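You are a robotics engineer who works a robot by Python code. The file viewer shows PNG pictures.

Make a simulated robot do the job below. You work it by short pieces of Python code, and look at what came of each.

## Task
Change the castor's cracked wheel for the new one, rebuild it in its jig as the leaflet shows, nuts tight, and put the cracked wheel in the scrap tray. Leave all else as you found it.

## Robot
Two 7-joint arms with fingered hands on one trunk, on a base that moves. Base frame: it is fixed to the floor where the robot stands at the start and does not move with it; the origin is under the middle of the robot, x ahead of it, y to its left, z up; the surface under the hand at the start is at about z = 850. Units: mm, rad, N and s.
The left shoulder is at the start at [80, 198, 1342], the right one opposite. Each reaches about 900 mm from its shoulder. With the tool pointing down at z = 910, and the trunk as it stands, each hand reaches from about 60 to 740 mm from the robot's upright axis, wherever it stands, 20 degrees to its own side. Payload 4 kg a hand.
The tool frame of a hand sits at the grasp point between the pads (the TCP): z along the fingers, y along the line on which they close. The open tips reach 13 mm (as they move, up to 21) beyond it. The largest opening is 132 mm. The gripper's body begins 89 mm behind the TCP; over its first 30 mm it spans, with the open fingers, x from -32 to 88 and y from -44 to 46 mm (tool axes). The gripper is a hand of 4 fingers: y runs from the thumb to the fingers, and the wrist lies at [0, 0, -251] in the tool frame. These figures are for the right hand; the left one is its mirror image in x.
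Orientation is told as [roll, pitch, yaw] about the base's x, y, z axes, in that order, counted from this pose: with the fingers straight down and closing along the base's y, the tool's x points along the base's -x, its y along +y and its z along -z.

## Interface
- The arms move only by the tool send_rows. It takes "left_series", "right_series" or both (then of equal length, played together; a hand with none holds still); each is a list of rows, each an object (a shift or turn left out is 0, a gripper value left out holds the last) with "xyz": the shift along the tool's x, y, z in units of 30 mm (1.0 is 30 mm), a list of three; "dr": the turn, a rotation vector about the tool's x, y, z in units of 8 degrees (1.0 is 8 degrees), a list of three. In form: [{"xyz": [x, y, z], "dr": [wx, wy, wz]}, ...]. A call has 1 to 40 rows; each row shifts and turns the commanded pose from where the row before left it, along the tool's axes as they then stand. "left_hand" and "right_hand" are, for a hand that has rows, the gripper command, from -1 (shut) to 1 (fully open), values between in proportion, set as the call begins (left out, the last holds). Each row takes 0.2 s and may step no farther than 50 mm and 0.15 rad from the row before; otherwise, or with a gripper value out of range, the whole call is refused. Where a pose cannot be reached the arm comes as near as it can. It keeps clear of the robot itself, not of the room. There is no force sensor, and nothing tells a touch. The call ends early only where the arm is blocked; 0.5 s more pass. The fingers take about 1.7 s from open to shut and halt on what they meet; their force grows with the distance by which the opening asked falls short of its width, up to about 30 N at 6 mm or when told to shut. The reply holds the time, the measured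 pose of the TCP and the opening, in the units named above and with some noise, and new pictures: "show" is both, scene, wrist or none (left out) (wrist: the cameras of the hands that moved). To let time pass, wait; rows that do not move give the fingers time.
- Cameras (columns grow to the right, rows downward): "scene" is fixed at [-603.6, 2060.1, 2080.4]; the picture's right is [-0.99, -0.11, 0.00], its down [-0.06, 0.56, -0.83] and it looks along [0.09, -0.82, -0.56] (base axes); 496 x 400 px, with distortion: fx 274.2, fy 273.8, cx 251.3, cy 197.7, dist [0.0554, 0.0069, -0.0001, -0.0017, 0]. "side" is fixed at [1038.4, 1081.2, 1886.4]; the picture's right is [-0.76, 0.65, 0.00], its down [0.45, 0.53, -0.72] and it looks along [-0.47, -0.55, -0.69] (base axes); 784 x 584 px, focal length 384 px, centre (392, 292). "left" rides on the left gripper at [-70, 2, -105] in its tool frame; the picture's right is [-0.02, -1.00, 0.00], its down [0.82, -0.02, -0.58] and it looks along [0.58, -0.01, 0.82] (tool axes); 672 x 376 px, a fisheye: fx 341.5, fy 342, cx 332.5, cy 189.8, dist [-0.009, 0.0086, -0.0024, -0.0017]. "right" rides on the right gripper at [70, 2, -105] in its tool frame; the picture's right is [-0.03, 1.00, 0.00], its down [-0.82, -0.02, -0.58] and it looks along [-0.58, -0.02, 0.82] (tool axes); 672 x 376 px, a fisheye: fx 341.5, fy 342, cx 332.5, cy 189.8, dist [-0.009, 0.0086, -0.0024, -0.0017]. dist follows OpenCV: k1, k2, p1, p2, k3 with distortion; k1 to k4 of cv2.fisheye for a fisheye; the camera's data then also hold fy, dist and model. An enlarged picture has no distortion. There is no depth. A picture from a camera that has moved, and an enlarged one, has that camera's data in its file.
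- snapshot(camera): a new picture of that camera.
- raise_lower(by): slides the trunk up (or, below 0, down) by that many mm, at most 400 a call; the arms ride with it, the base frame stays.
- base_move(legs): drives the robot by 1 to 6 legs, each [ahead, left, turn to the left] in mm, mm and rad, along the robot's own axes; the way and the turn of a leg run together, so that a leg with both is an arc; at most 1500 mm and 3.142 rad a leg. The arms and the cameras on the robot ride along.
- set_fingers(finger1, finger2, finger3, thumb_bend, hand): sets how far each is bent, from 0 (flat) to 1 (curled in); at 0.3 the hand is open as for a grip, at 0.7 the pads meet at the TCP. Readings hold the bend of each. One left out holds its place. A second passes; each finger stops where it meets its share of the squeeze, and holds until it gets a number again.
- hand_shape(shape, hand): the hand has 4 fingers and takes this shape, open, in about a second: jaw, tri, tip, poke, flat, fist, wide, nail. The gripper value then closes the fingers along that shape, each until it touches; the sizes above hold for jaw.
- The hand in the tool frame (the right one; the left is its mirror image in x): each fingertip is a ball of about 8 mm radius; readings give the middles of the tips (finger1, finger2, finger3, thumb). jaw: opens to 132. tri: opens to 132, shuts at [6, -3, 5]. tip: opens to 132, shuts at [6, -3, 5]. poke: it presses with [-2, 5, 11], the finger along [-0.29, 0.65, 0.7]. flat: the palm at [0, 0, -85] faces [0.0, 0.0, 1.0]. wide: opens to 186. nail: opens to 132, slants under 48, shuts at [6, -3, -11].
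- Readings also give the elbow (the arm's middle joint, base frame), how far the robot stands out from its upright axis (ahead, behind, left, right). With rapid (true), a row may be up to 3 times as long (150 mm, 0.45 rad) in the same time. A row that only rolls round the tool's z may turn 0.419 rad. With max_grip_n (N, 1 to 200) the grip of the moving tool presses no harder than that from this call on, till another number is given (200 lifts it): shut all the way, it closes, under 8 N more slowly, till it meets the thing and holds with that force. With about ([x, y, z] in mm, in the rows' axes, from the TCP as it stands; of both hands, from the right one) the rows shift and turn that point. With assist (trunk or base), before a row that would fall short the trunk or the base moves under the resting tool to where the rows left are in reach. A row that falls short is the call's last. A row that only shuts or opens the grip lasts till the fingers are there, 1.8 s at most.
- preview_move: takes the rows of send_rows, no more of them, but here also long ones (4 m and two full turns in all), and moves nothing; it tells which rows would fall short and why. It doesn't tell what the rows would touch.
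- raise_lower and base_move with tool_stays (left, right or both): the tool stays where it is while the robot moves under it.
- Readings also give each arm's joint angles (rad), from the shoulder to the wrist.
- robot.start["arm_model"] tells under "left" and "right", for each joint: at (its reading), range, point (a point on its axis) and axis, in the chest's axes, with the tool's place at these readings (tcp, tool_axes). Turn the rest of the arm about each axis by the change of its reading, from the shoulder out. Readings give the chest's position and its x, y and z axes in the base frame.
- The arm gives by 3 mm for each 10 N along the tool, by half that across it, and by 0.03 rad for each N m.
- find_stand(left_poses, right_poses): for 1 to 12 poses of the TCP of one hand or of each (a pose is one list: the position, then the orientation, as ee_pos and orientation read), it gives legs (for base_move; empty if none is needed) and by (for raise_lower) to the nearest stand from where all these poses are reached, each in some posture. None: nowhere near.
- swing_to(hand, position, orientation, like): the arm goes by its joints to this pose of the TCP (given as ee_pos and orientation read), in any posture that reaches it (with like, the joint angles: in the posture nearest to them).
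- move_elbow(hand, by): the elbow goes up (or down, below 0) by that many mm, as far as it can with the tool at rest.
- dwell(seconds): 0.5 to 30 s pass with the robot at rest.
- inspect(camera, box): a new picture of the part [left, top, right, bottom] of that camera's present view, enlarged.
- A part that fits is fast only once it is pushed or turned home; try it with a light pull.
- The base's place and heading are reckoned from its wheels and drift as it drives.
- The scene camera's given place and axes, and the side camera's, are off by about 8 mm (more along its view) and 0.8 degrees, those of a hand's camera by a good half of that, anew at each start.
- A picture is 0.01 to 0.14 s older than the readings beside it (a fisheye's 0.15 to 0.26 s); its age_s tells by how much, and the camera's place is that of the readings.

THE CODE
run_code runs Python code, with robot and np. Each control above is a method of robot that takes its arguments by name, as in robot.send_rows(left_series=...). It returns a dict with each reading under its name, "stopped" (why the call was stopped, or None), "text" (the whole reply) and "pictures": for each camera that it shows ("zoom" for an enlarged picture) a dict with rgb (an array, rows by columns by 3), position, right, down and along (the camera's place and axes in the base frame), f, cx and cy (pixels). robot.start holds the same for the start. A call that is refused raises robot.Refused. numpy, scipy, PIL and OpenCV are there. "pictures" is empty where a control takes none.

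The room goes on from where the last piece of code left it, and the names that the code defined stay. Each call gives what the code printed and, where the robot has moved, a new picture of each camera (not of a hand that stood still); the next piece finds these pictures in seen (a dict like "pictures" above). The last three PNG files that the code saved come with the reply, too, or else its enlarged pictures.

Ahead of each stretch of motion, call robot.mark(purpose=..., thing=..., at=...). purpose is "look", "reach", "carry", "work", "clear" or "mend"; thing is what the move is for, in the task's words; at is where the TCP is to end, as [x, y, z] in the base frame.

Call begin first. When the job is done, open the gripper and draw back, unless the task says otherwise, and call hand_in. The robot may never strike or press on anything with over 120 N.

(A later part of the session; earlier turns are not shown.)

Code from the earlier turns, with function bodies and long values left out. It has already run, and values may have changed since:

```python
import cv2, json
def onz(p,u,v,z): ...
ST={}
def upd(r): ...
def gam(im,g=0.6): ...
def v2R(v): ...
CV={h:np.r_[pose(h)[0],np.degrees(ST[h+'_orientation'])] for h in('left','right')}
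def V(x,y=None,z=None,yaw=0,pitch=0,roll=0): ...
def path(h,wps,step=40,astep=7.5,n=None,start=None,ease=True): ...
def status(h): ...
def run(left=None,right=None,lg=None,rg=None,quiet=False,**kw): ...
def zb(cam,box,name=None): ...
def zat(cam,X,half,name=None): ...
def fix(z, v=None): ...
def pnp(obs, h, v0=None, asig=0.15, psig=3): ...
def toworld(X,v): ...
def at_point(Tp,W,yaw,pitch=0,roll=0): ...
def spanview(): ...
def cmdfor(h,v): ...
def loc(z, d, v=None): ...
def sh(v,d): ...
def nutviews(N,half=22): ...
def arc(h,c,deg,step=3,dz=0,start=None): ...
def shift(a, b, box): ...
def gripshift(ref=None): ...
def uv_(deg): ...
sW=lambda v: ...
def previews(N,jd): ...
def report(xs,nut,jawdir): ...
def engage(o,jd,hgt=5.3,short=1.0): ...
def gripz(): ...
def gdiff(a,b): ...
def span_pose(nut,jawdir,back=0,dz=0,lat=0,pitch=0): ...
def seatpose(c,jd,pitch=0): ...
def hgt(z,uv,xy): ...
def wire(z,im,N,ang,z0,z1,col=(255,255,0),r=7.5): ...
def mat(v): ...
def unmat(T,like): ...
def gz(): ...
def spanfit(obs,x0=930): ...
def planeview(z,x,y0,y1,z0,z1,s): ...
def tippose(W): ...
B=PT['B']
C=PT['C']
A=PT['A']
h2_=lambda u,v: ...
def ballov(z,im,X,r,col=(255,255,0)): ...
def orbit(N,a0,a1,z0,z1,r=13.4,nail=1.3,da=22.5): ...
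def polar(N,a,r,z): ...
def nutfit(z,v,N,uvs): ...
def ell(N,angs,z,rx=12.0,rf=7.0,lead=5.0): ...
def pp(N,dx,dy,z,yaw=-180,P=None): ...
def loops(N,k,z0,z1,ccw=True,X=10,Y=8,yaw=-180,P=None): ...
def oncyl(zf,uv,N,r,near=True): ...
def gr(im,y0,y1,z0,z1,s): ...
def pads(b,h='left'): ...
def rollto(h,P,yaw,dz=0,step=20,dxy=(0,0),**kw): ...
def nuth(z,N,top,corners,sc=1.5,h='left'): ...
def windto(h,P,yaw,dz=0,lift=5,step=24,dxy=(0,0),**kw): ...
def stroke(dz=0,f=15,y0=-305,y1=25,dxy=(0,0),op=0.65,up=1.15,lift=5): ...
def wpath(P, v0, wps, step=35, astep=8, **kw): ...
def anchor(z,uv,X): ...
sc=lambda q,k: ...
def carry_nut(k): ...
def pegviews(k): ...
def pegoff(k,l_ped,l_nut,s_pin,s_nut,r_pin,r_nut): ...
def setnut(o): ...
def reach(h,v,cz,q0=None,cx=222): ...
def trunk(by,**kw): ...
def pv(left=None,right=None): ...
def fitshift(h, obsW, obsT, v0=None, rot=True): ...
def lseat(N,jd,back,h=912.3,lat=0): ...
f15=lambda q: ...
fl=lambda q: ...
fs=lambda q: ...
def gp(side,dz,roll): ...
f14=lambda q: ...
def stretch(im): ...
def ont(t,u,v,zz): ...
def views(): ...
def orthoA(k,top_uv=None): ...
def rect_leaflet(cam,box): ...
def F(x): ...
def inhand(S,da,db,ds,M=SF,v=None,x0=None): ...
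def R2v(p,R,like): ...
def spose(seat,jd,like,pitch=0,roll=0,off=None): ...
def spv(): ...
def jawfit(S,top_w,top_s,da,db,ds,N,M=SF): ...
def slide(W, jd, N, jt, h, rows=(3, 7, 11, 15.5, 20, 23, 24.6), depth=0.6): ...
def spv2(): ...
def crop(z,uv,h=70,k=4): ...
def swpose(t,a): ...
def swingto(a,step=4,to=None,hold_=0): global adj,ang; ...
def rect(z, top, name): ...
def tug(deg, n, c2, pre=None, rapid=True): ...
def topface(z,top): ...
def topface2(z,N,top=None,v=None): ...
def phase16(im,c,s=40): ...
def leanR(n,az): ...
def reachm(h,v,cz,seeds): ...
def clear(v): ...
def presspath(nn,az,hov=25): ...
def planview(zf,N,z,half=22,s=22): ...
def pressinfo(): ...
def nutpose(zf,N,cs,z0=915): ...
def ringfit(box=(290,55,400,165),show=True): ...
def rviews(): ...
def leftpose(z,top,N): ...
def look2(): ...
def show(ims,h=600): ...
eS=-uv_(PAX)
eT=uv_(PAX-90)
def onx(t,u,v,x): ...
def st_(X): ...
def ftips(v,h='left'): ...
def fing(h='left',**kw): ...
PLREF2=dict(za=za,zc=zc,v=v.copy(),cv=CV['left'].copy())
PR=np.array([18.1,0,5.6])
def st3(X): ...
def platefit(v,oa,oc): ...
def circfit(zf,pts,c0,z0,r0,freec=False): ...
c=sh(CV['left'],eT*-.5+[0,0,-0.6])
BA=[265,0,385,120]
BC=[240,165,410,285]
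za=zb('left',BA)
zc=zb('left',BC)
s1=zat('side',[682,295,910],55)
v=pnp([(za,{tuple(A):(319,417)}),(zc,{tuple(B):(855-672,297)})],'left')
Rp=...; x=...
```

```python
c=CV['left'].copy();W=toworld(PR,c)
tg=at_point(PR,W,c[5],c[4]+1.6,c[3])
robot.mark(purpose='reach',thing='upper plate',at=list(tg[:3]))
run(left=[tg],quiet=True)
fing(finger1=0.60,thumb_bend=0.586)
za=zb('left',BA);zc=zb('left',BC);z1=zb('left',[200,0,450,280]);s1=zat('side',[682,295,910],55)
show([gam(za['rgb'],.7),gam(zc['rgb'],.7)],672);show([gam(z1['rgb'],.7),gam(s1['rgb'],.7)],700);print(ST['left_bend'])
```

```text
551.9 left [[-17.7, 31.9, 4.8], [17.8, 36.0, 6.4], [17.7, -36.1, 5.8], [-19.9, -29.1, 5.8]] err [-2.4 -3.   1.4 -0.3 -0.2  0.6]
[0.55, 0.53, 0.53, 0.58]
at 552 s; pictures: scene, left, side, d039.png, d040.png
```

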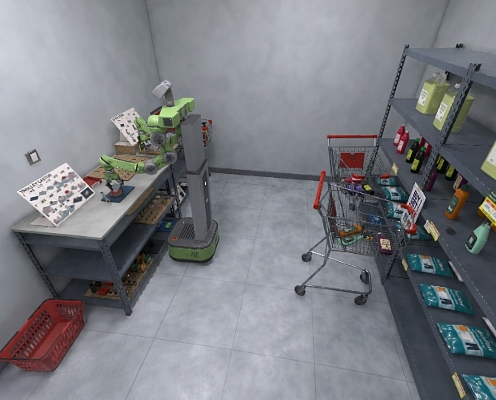

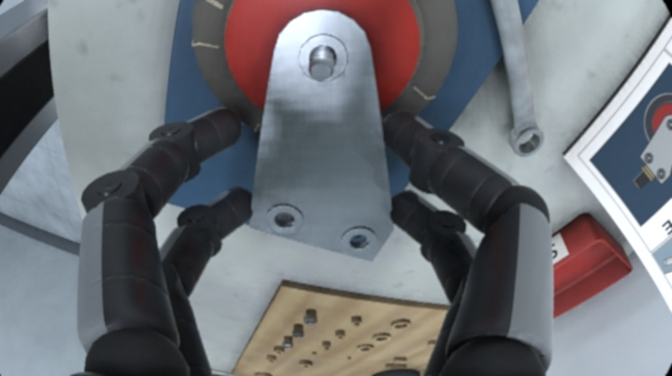

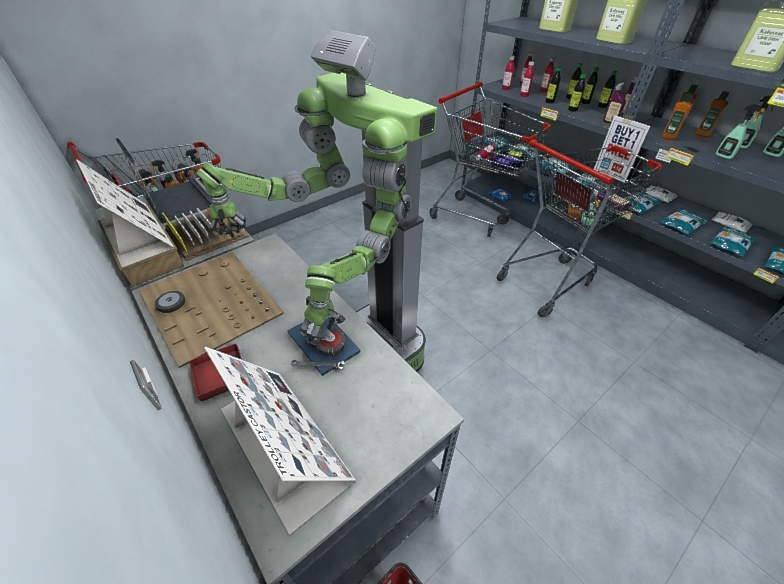

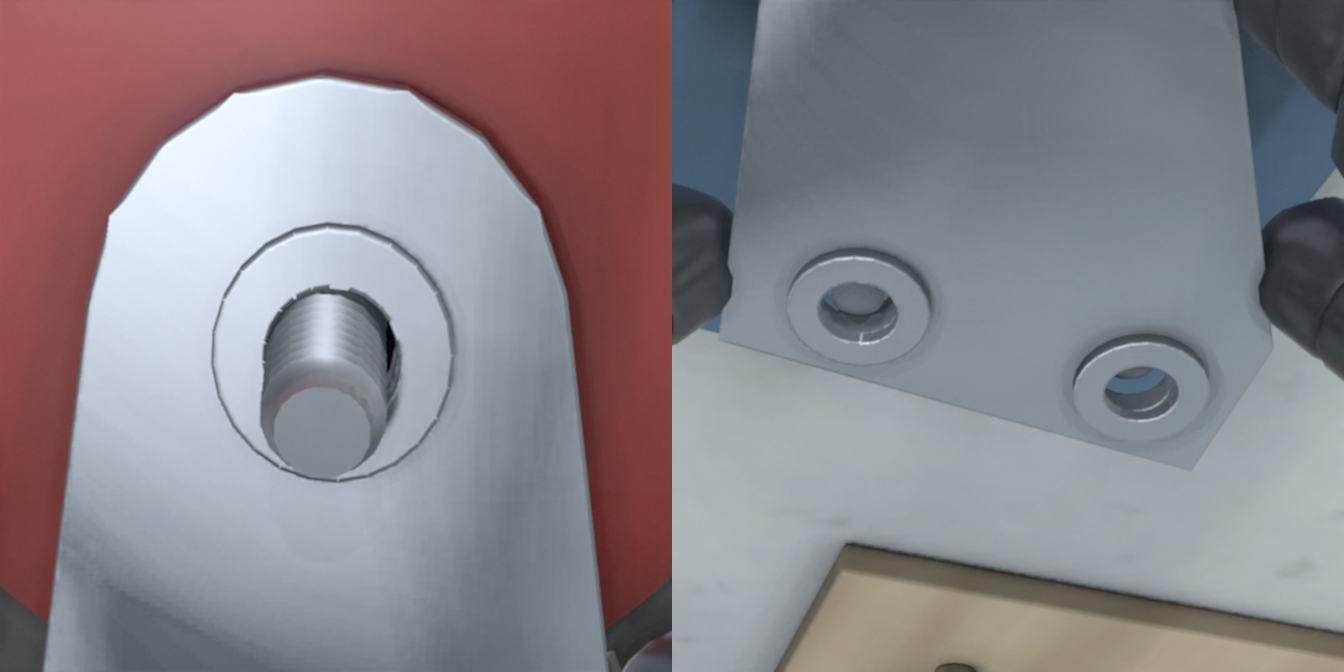

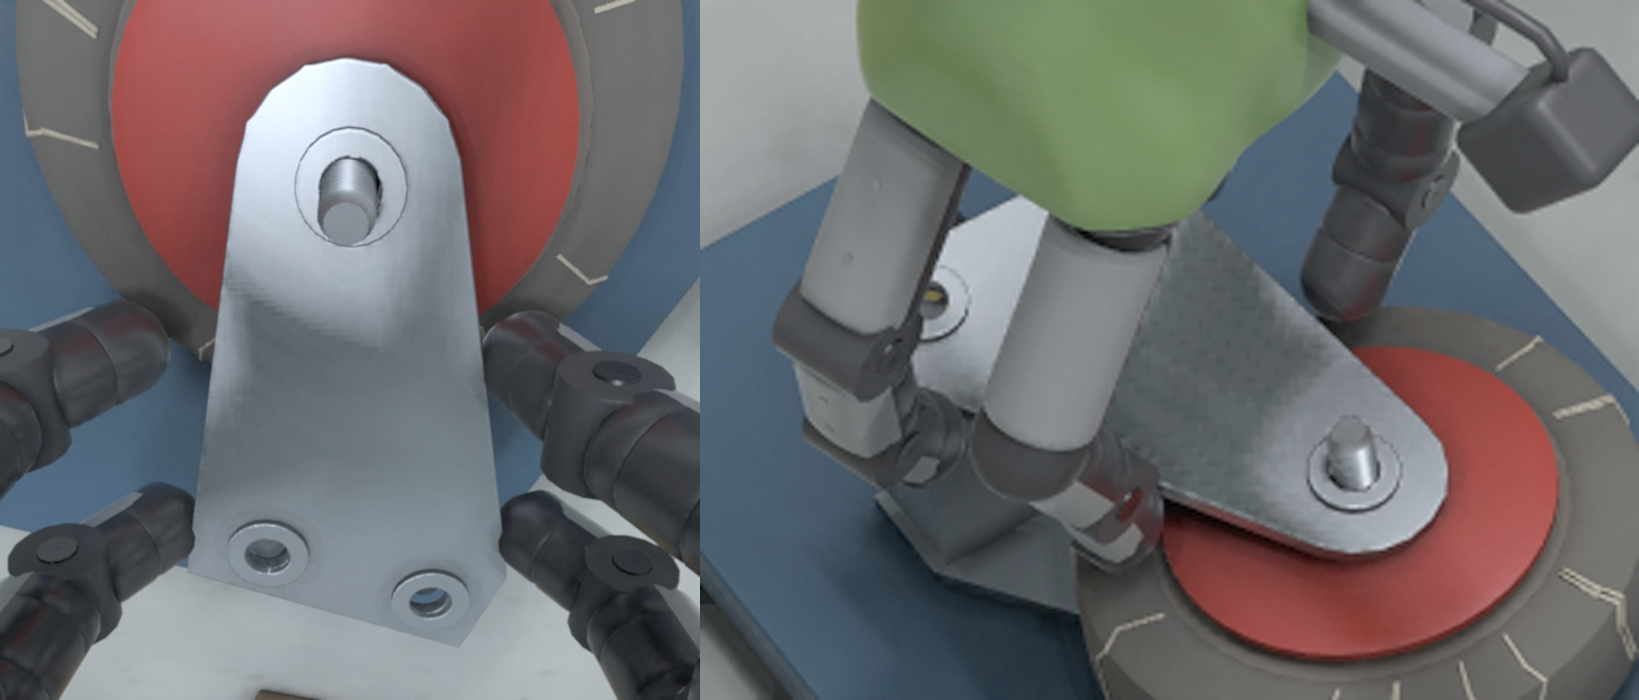

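```python
r=upd(robot.dwell(seconds=0.5));print(ST['left_fingertips'],ST['left_bend'],status('left'))
za=zb('left',BA);zc=zb('left',BC);z1=zb('left',[200,0,450,280]);s1=zat('side',[682,295,910],55)
show([gam(za['rgb'],.7),gam(zc['rgb'],.7)],672);show([gam(z1['rgb'],.7),gam(s1['rgb'],.7)],700)
```

```text
[[-18.8, 30.7, 4.9], [17.8, 36.0, 6.4], [17.7, -36.1, 5.8], [-19.9, -29.1, 5.8]] [0.56, 0.53, 0.53, 0.58] l cmd [ 682.2  300.2  919.6    0.    11.1 -252.6] err [-2.53 -3.03  1.39 -0.29 -0.16  0.55] camerr [ 0.12 -2.7   1.2  -0.22 -0.35  0.58] w 45.1 q [0.377, -0.36, 1.244, 1.082, 1.255, -2.58, -2.075] chestz 1319.7
at 552 s; pictures: scene, side, d041.png, d042.png
```

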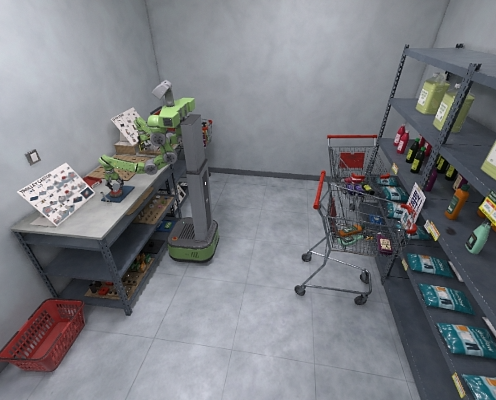

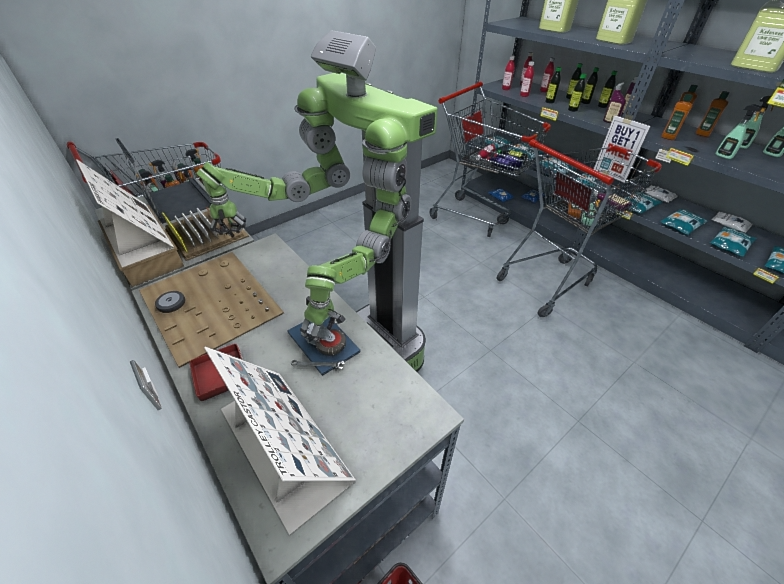

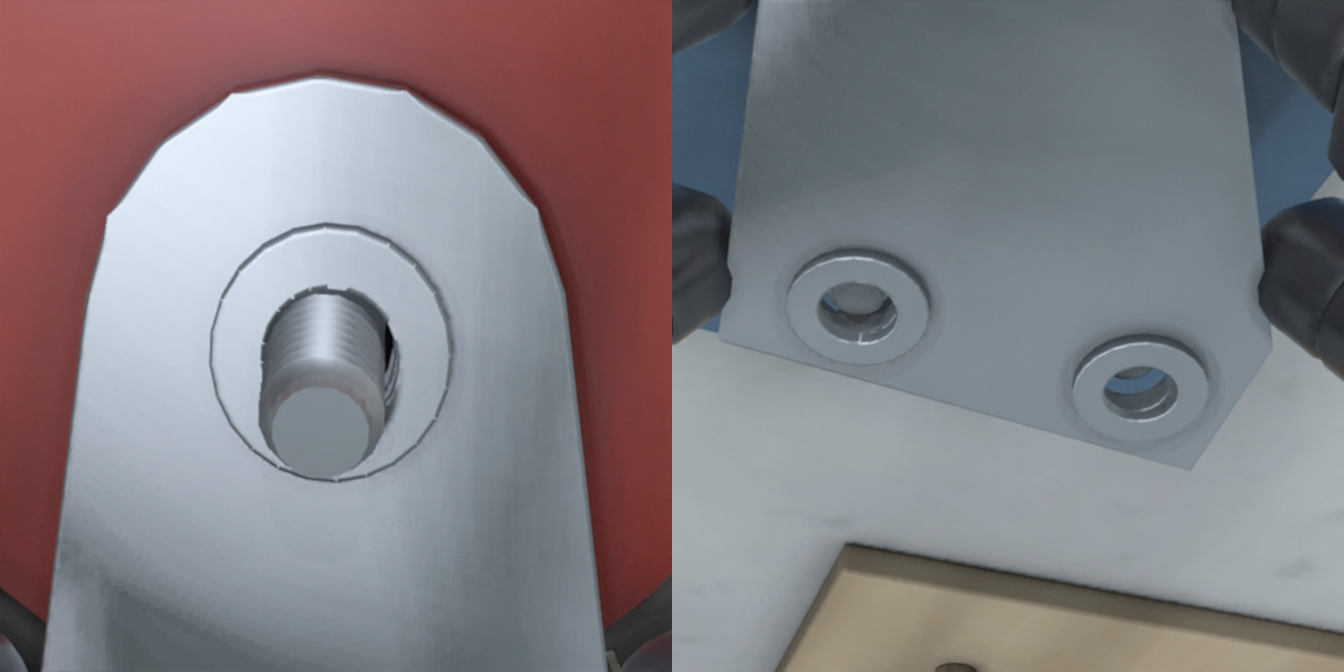

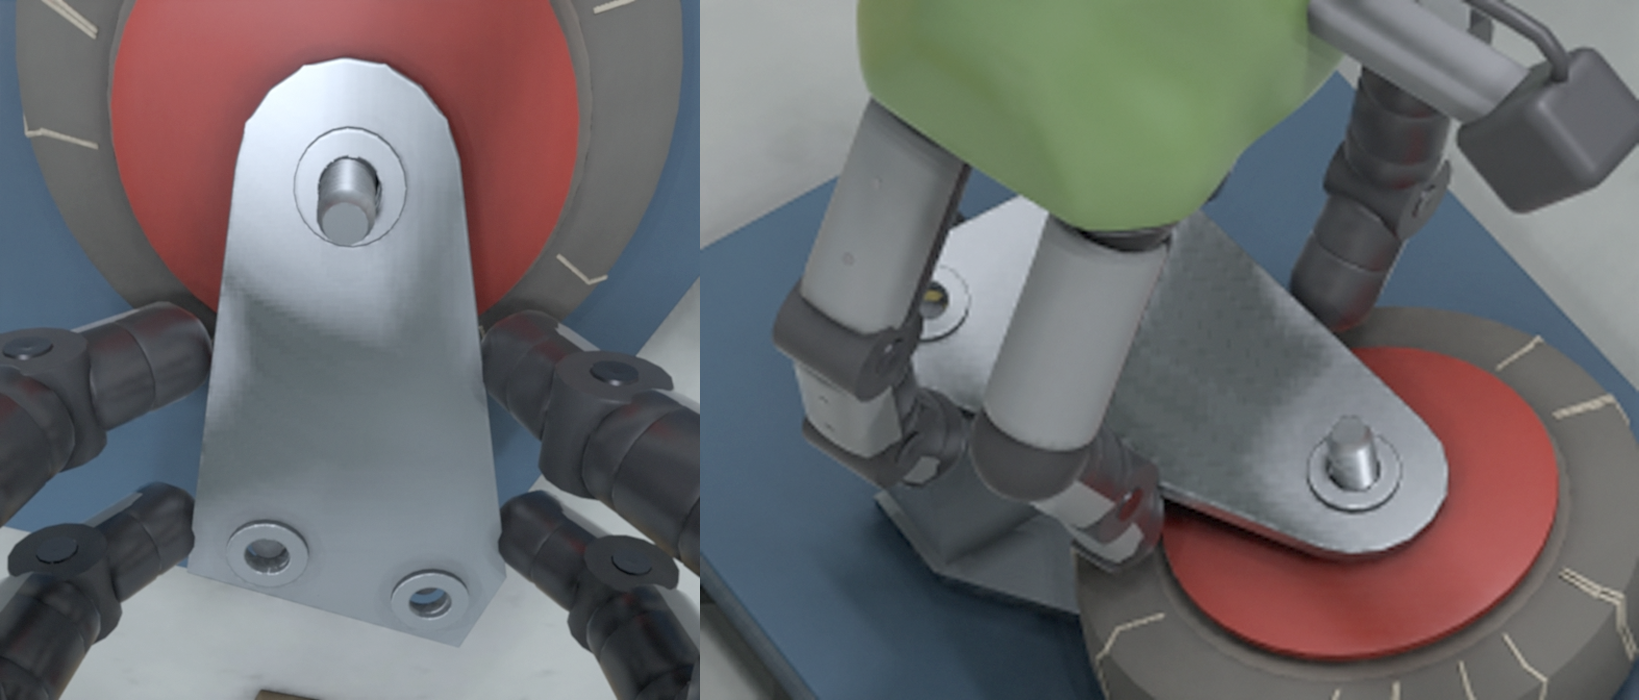

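```python
fing(finger1=0.59,thumb_bend=0.596);print(ST['left_bend'])
za=zb('left',BA);zc=zb('left',BC);z1=zb('left',[200,0,450,280]);s1=zat('side',[682,295,910],55)
show([gam(za['rgb'],.7),gam(zc['rgb'],.7)],672);show([gam(z1['rgb'],.7),gam(s1['rgb'],.7)],700)
```

```text
553.3 left [[-18.2, 29.4, 6.2], [17.7, 37.8, 6.1], [17.8, -35.2, 5.7], [-17.4, -26.9, 5.6]] err [-2.4 -2.9  1.4 -0.3 -0.2  0.5]
[0.57, 0.52, 0.53, 0.59]
at 553 s; pictures: scene, left, side, d043.png, d044.png
```

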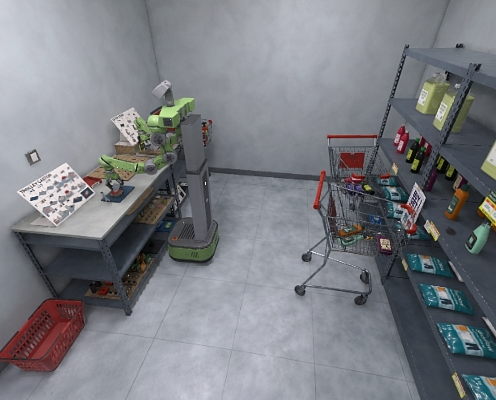

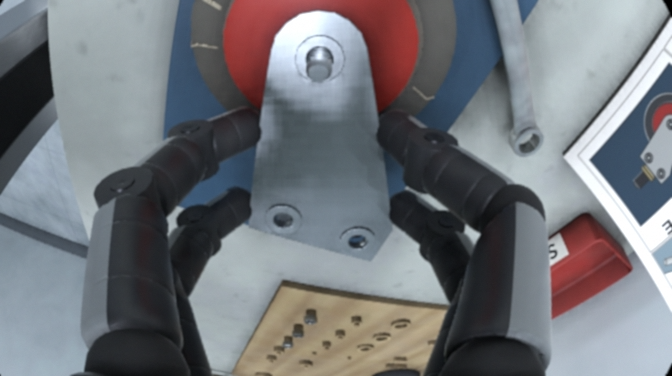

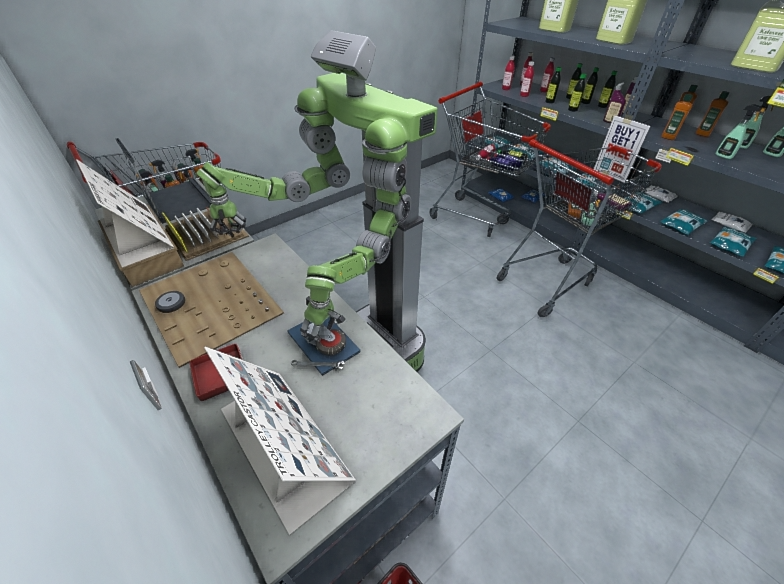

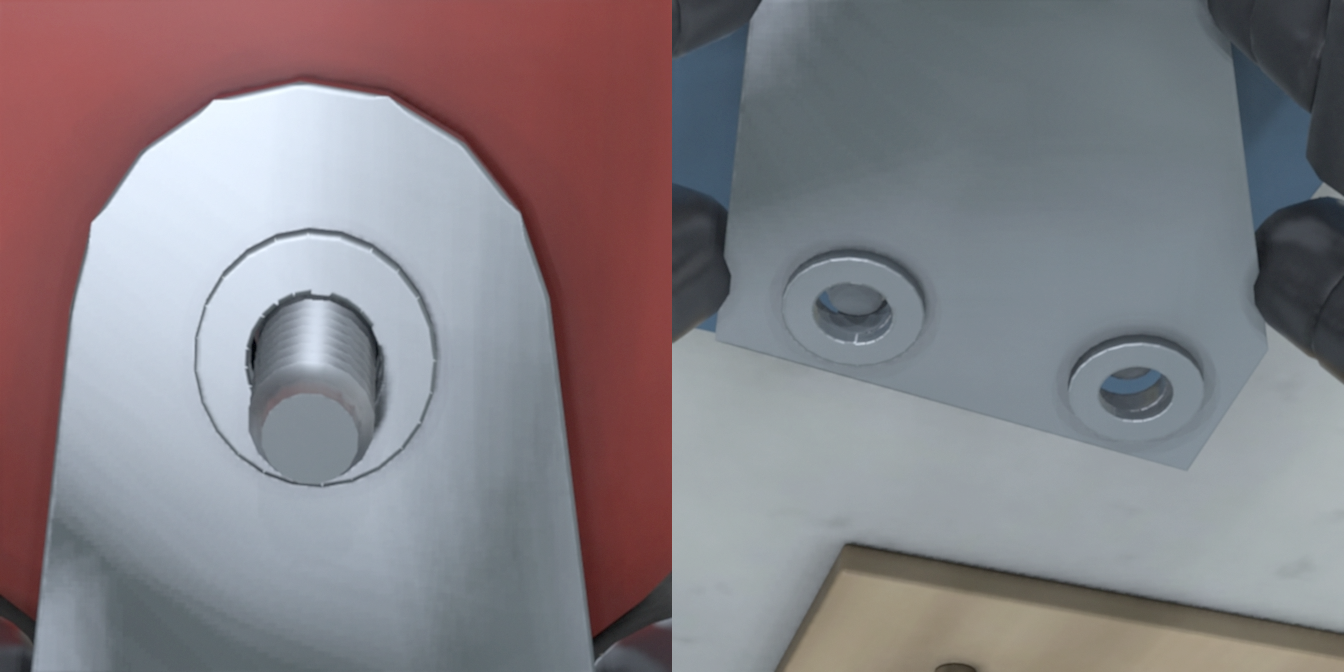

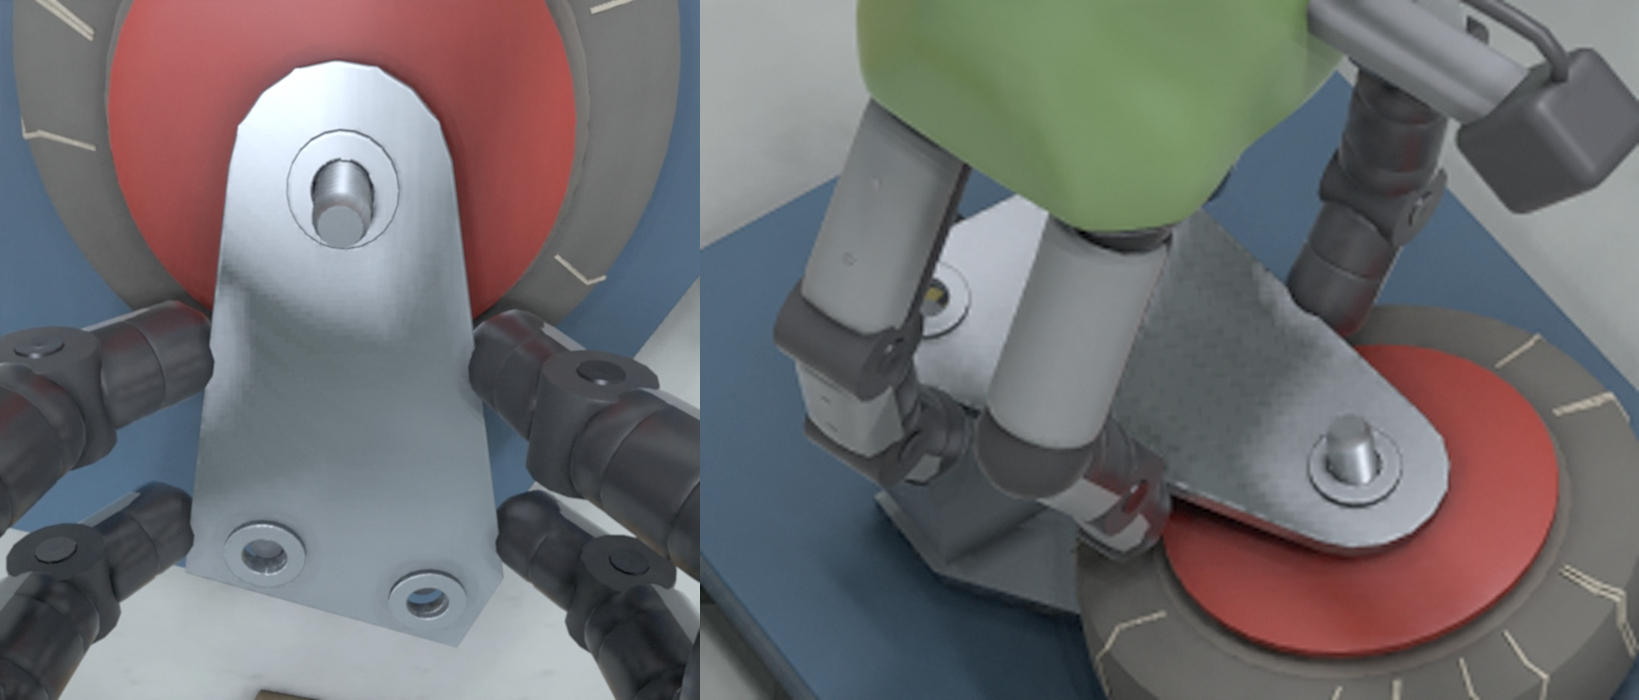

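```python
v=pnp([(za,{tuple(A):(310,438)}),(zc,{tuple(B):(855-672,299)})],'left')
x,Rp=platefit(v,{'t0':(303,84),'tl':(214,101),'tr':(388,98),'l2':(91,223),'r2':(521,215)},{'p1':(714-672,340),'p2':(1186-672,471),'p3':(1266-672,345)})
Rh=v2R(v);PA_T=Rh.T@(x[:3]-v[:3]);RP_T=Rh.T@Rp;print(PA_T)
c=CV['left'].copy();PH=PA_T+[0,0,1.5]
W=toworld(PH,c)
p=[]
for f,dz in [(.12,1.8),(.33,5),(.58,8.6),(.82,12.2),(1,15.5),(1,19),(1,22)]:
    p.append(at_point(PH,W+[0,0,dz],c[5],c[4]+x[4]*f,c[3]))
robot.mark(purpose='carry',thing='upper plate',at=list(p[-1][:3]))
run(left=p+[p[-1]]*2);print(ST['left_fingertips'])
za=zb('left',BA);zc=zb('left',BC);s1=zat('side',[682,305,915],60)
show([gam(za['rgb'],.7),gam(zc['rgb'],.7)],672);show([gam(s1['rgb'],.7)],700)
```

```text
pnp [ 681.07  298.    921.32   -0.25   10.84 -252.1 ] d [-1.16 -2.23  1.71 -0.25 -0.26  0.45] res 0.06
obj [665.33 339.75 909.79  -0.2  -10.41 -71.96] res 0.6
 tips in plate frame [array([ 27.7, -27.3,  -3.3]), array([ 63.6, -35.8,  -3. ]), array([63.8, 37.2, -2. ]), array([28.6, 29. , -2.2])]
[-45.94   2.16   2.93]
555.3 l cmd [ 682.7  298.6  933.4    0.     0.7 -252.6] err [-1.02 -2.85  1.1   0.06 -0.06  0.5 ] camerr [ 0.71 -3.82  0.23  0.09 -0.18  0.61] w 40.9 q [0.26, -0.368, 1.309, 1.049, 1.105, -2.634, -1.988] chestz 1322.2
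[[-18.2, 29.4, 6.2], [17.7, 37.8, 6.1], [17.8, -35.2, 5.7], [-17.4, -26.9, 5.6]]
at 555 s; pictures: scene, left, side, d045.png, d046.png
```

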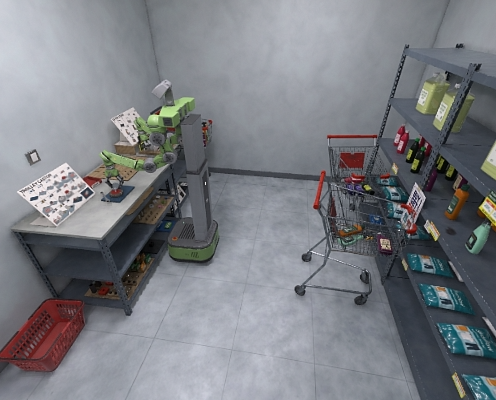

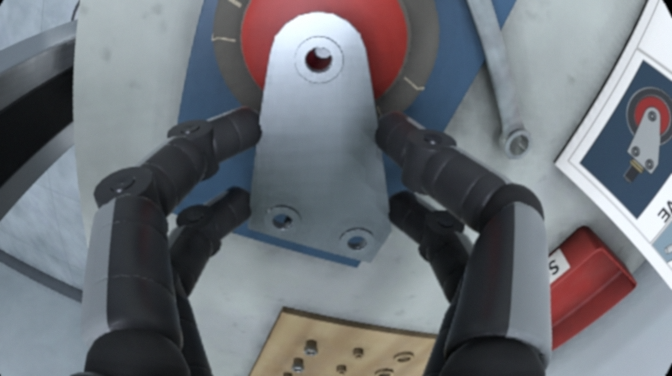

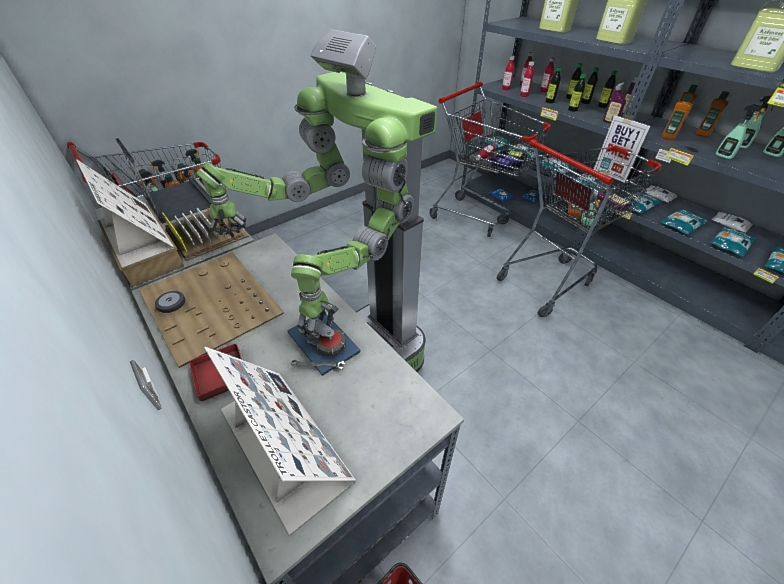

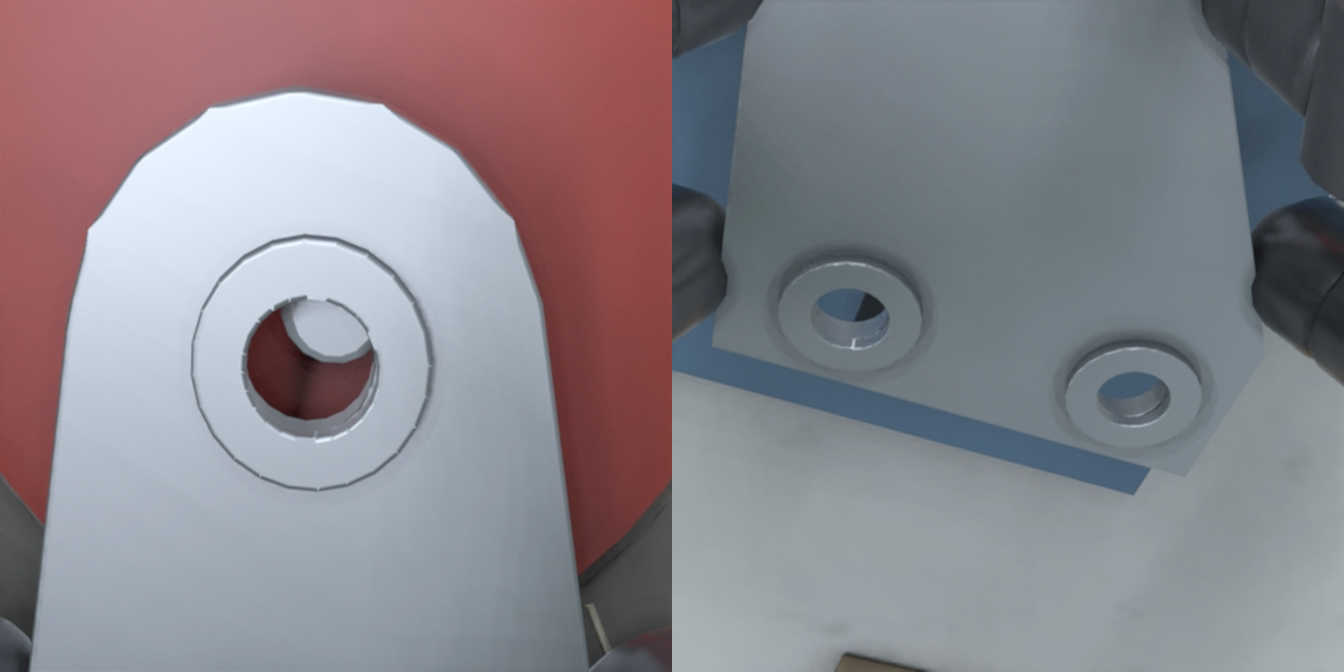

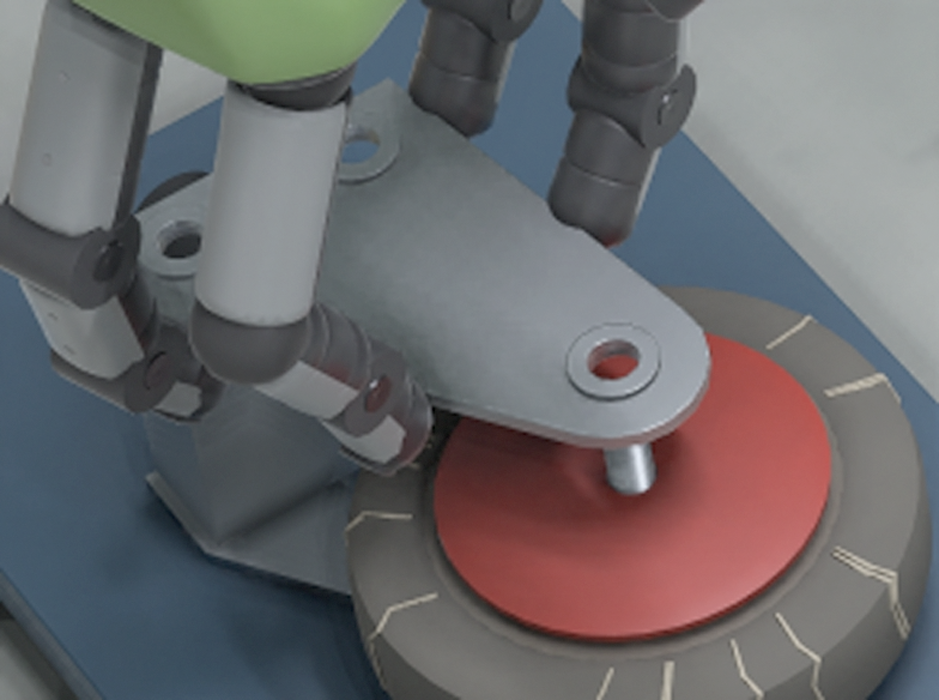

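```python
PLREF3=dict(za=za,zc=zc,s1=s1,cv=CV['left'].copy(),full=zb('left',[150,0,520,300]))
c=CV['left'].copy()
PARK=V(655,545,885,c[5],c[4],c[3])
p=path('left',[sh(c,[-1,15,9]),V(668,440,940,c[5],c[4],c[3]),V(658,520,905,c[5],c[4],c[3]),PARK],step=24)
print(len(p),pv(left=p))
robot.mark(purpose='carry',thing='upper plate',at=list(PARK[:3]))
run(left=p+[p[-1]]);print(ST['left_fingertips'])
za=zb('left',BA);zc=zb('left',BC)
show([gam(za['rgb'],.7),gam(zc['rgb'],.7)],672)
s1=zat('side',[682,305,900],60);show([gam(s1['rgb'],.7)],800)
```

```text
every row is in reach
13 True
558.8 l cmd [ 655.   545.   885.     0.     0.7 -252.6] err [-4.4  -2.9   1.2   0.17  0.06  0.5 ] camerr [-2.09 -2.47  1.21 -0.02 -0.11  0.48] w 40.8 q [0.784, 0.185, 0.744, 0.937, 0.913, -2.388, -2.707] chestz 1321.8
[[-18.2, 29.4, 6.2], [17.7, 37.8, 6.1], [17.8, -35.2, 5.7], [-17.4, -26.9, 5.6]]
at 559 s; pictures: scene, left, side, d047.png, d048.png
```

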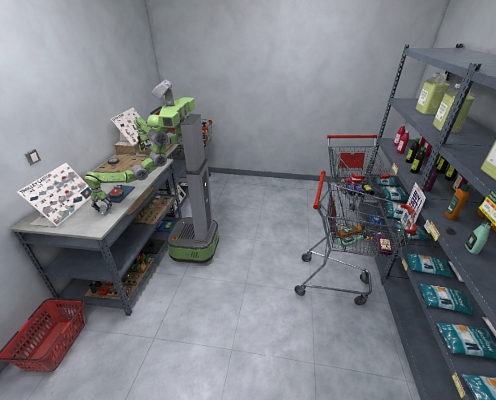

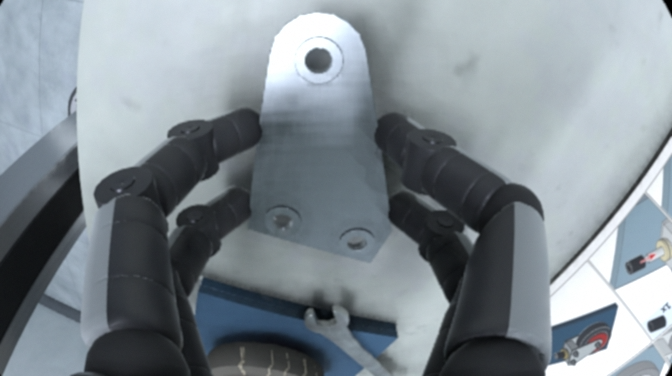

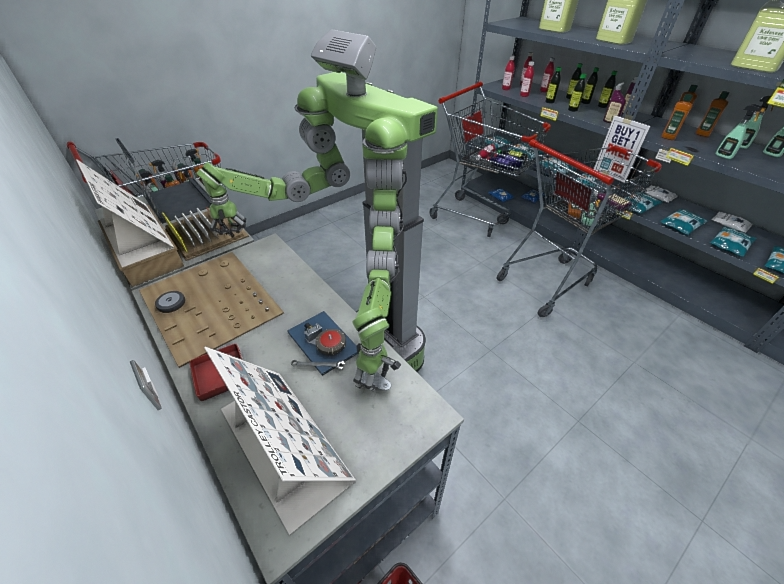

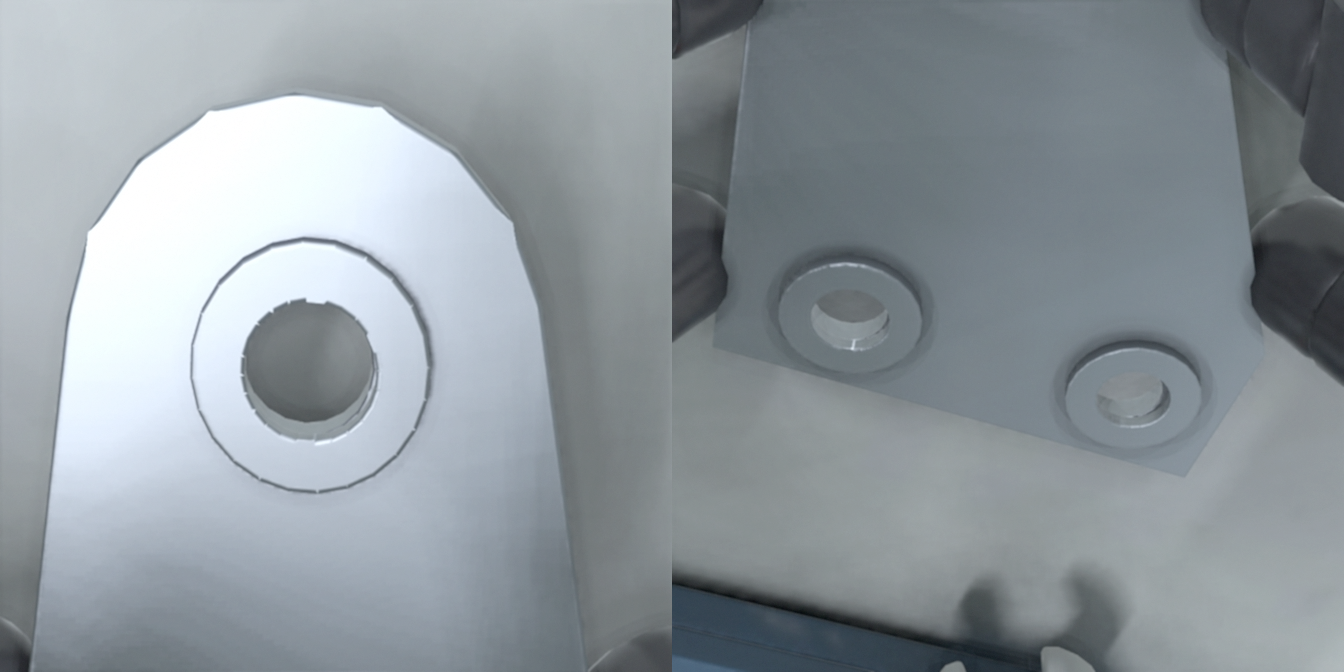

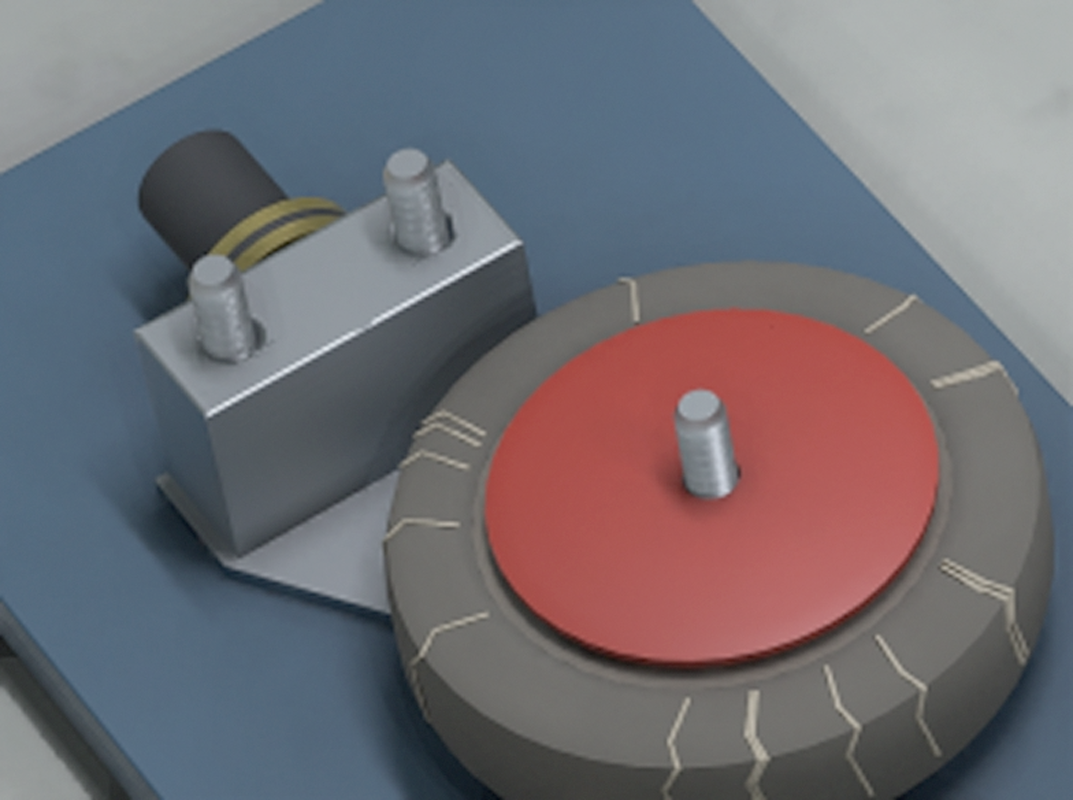

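```python
def washerpx(z,guess,R):
    g=cv2.cvtColor(z['rgb'],cv2.COLOR_RGB2GRAY).astype(np.float32);g=cv2.GaussianBlur(g,(0,0),1.2)
    return g
def regshift(z0,z1,box):
    x0,y0,x1,y1=box;f=lambda z:(lambda g:cv2.GaussianBlur(g,(0,0),1.5)-cv2.GaussianBlur(g,(0,0),8))(cv2.cvtColor(z['rgb'],cv2.COLOR_RGB2GRAY).astype(np.float32))
    a,b=f(z0)[y0:y1,x0:x1],f(z1);m=cv2.matchTemplate(b,a,cv2.TM_CCOEFF_NORMED);j,i=np.unravel_index(m.argmax(),m.shape)
    sx=(m[j,i-1]-m[j,i+1])/(2*(m[j,i-1]-2*m[j,i]+m[j,i+1]));sy=(m[j-1,i]-m[j+1,i])/(2*(m[j-1,i]-2*m[j,i]+m[j+1,i]))
    return np.array([i+sx-x0,j+sy-y0,m.max()]).round(2)
PH0=dict(za=za,zc=zc,t=ST['time_s'])
def creep():
    a=zb('left',BA);c_=zb('left',BC)
    print('t',round(ST['time_s']-PH0['t'],1),'A',regshift(PH0['za'],a,(170,220,450,510)),'B',regshift(PH0['zc'],c_,(95,240,265,385)),'C',regshift(PH0['zc'],c_,(380,325,545,460)),ST['left_fingertips']);return a,c_
r=upd(robot.dwell(seconds=5));a,c_=creep()
```

```text
t 5.0 A [-0.01  0.02  1.  ] B [-0.01  0.01  1.  ] C [-0. -0.  1.] [[-18.2, 29.4, 6.2], [17.7, 37.8, 6.1], [17.8, -35.2, 5.7], [-17.4, -26.9, 5.6]]
at 564 s; pictures: scene, side, 1984_zoom.png, 1986_zoom.png
```

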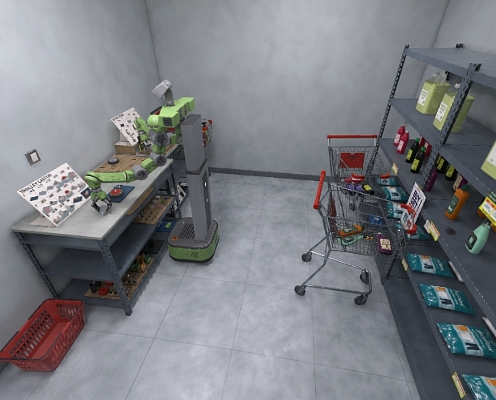

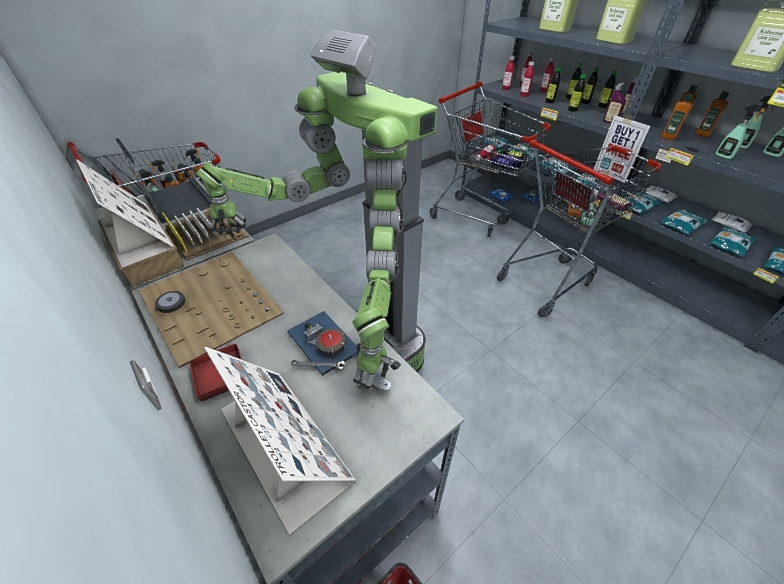

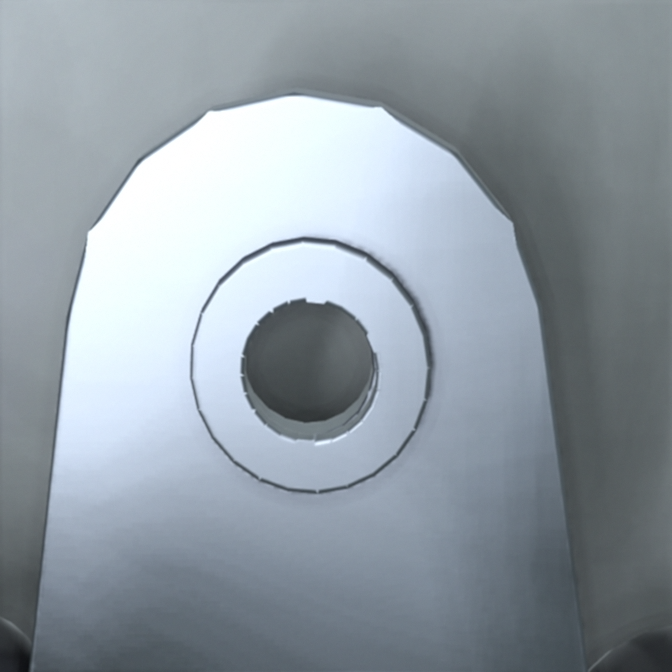

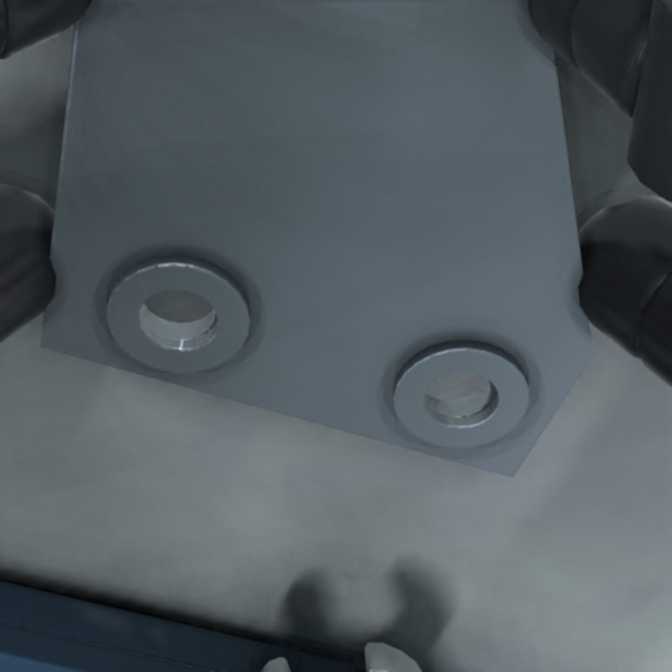

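```python
st1=zb('side',[175,335,265,410]);sw=zb('side',[140,275,205,325]);sb=zb('side',[340,290,460,390])
show([gam(st1['rgb'],.7),gam(sw['rgb'],.7)],584)
sc1=zb('scene',[150,200,240,280])
show([gam(sb['rgb'],.7),gam(sc1['rgb'],.7)],584)
print(st1['rgb'].shape,sc1['rgb'].shape)
```

```text
(584, 784, 3) (394, 496, 3)
at 564 s; pictures: d049.png, d050.png
```

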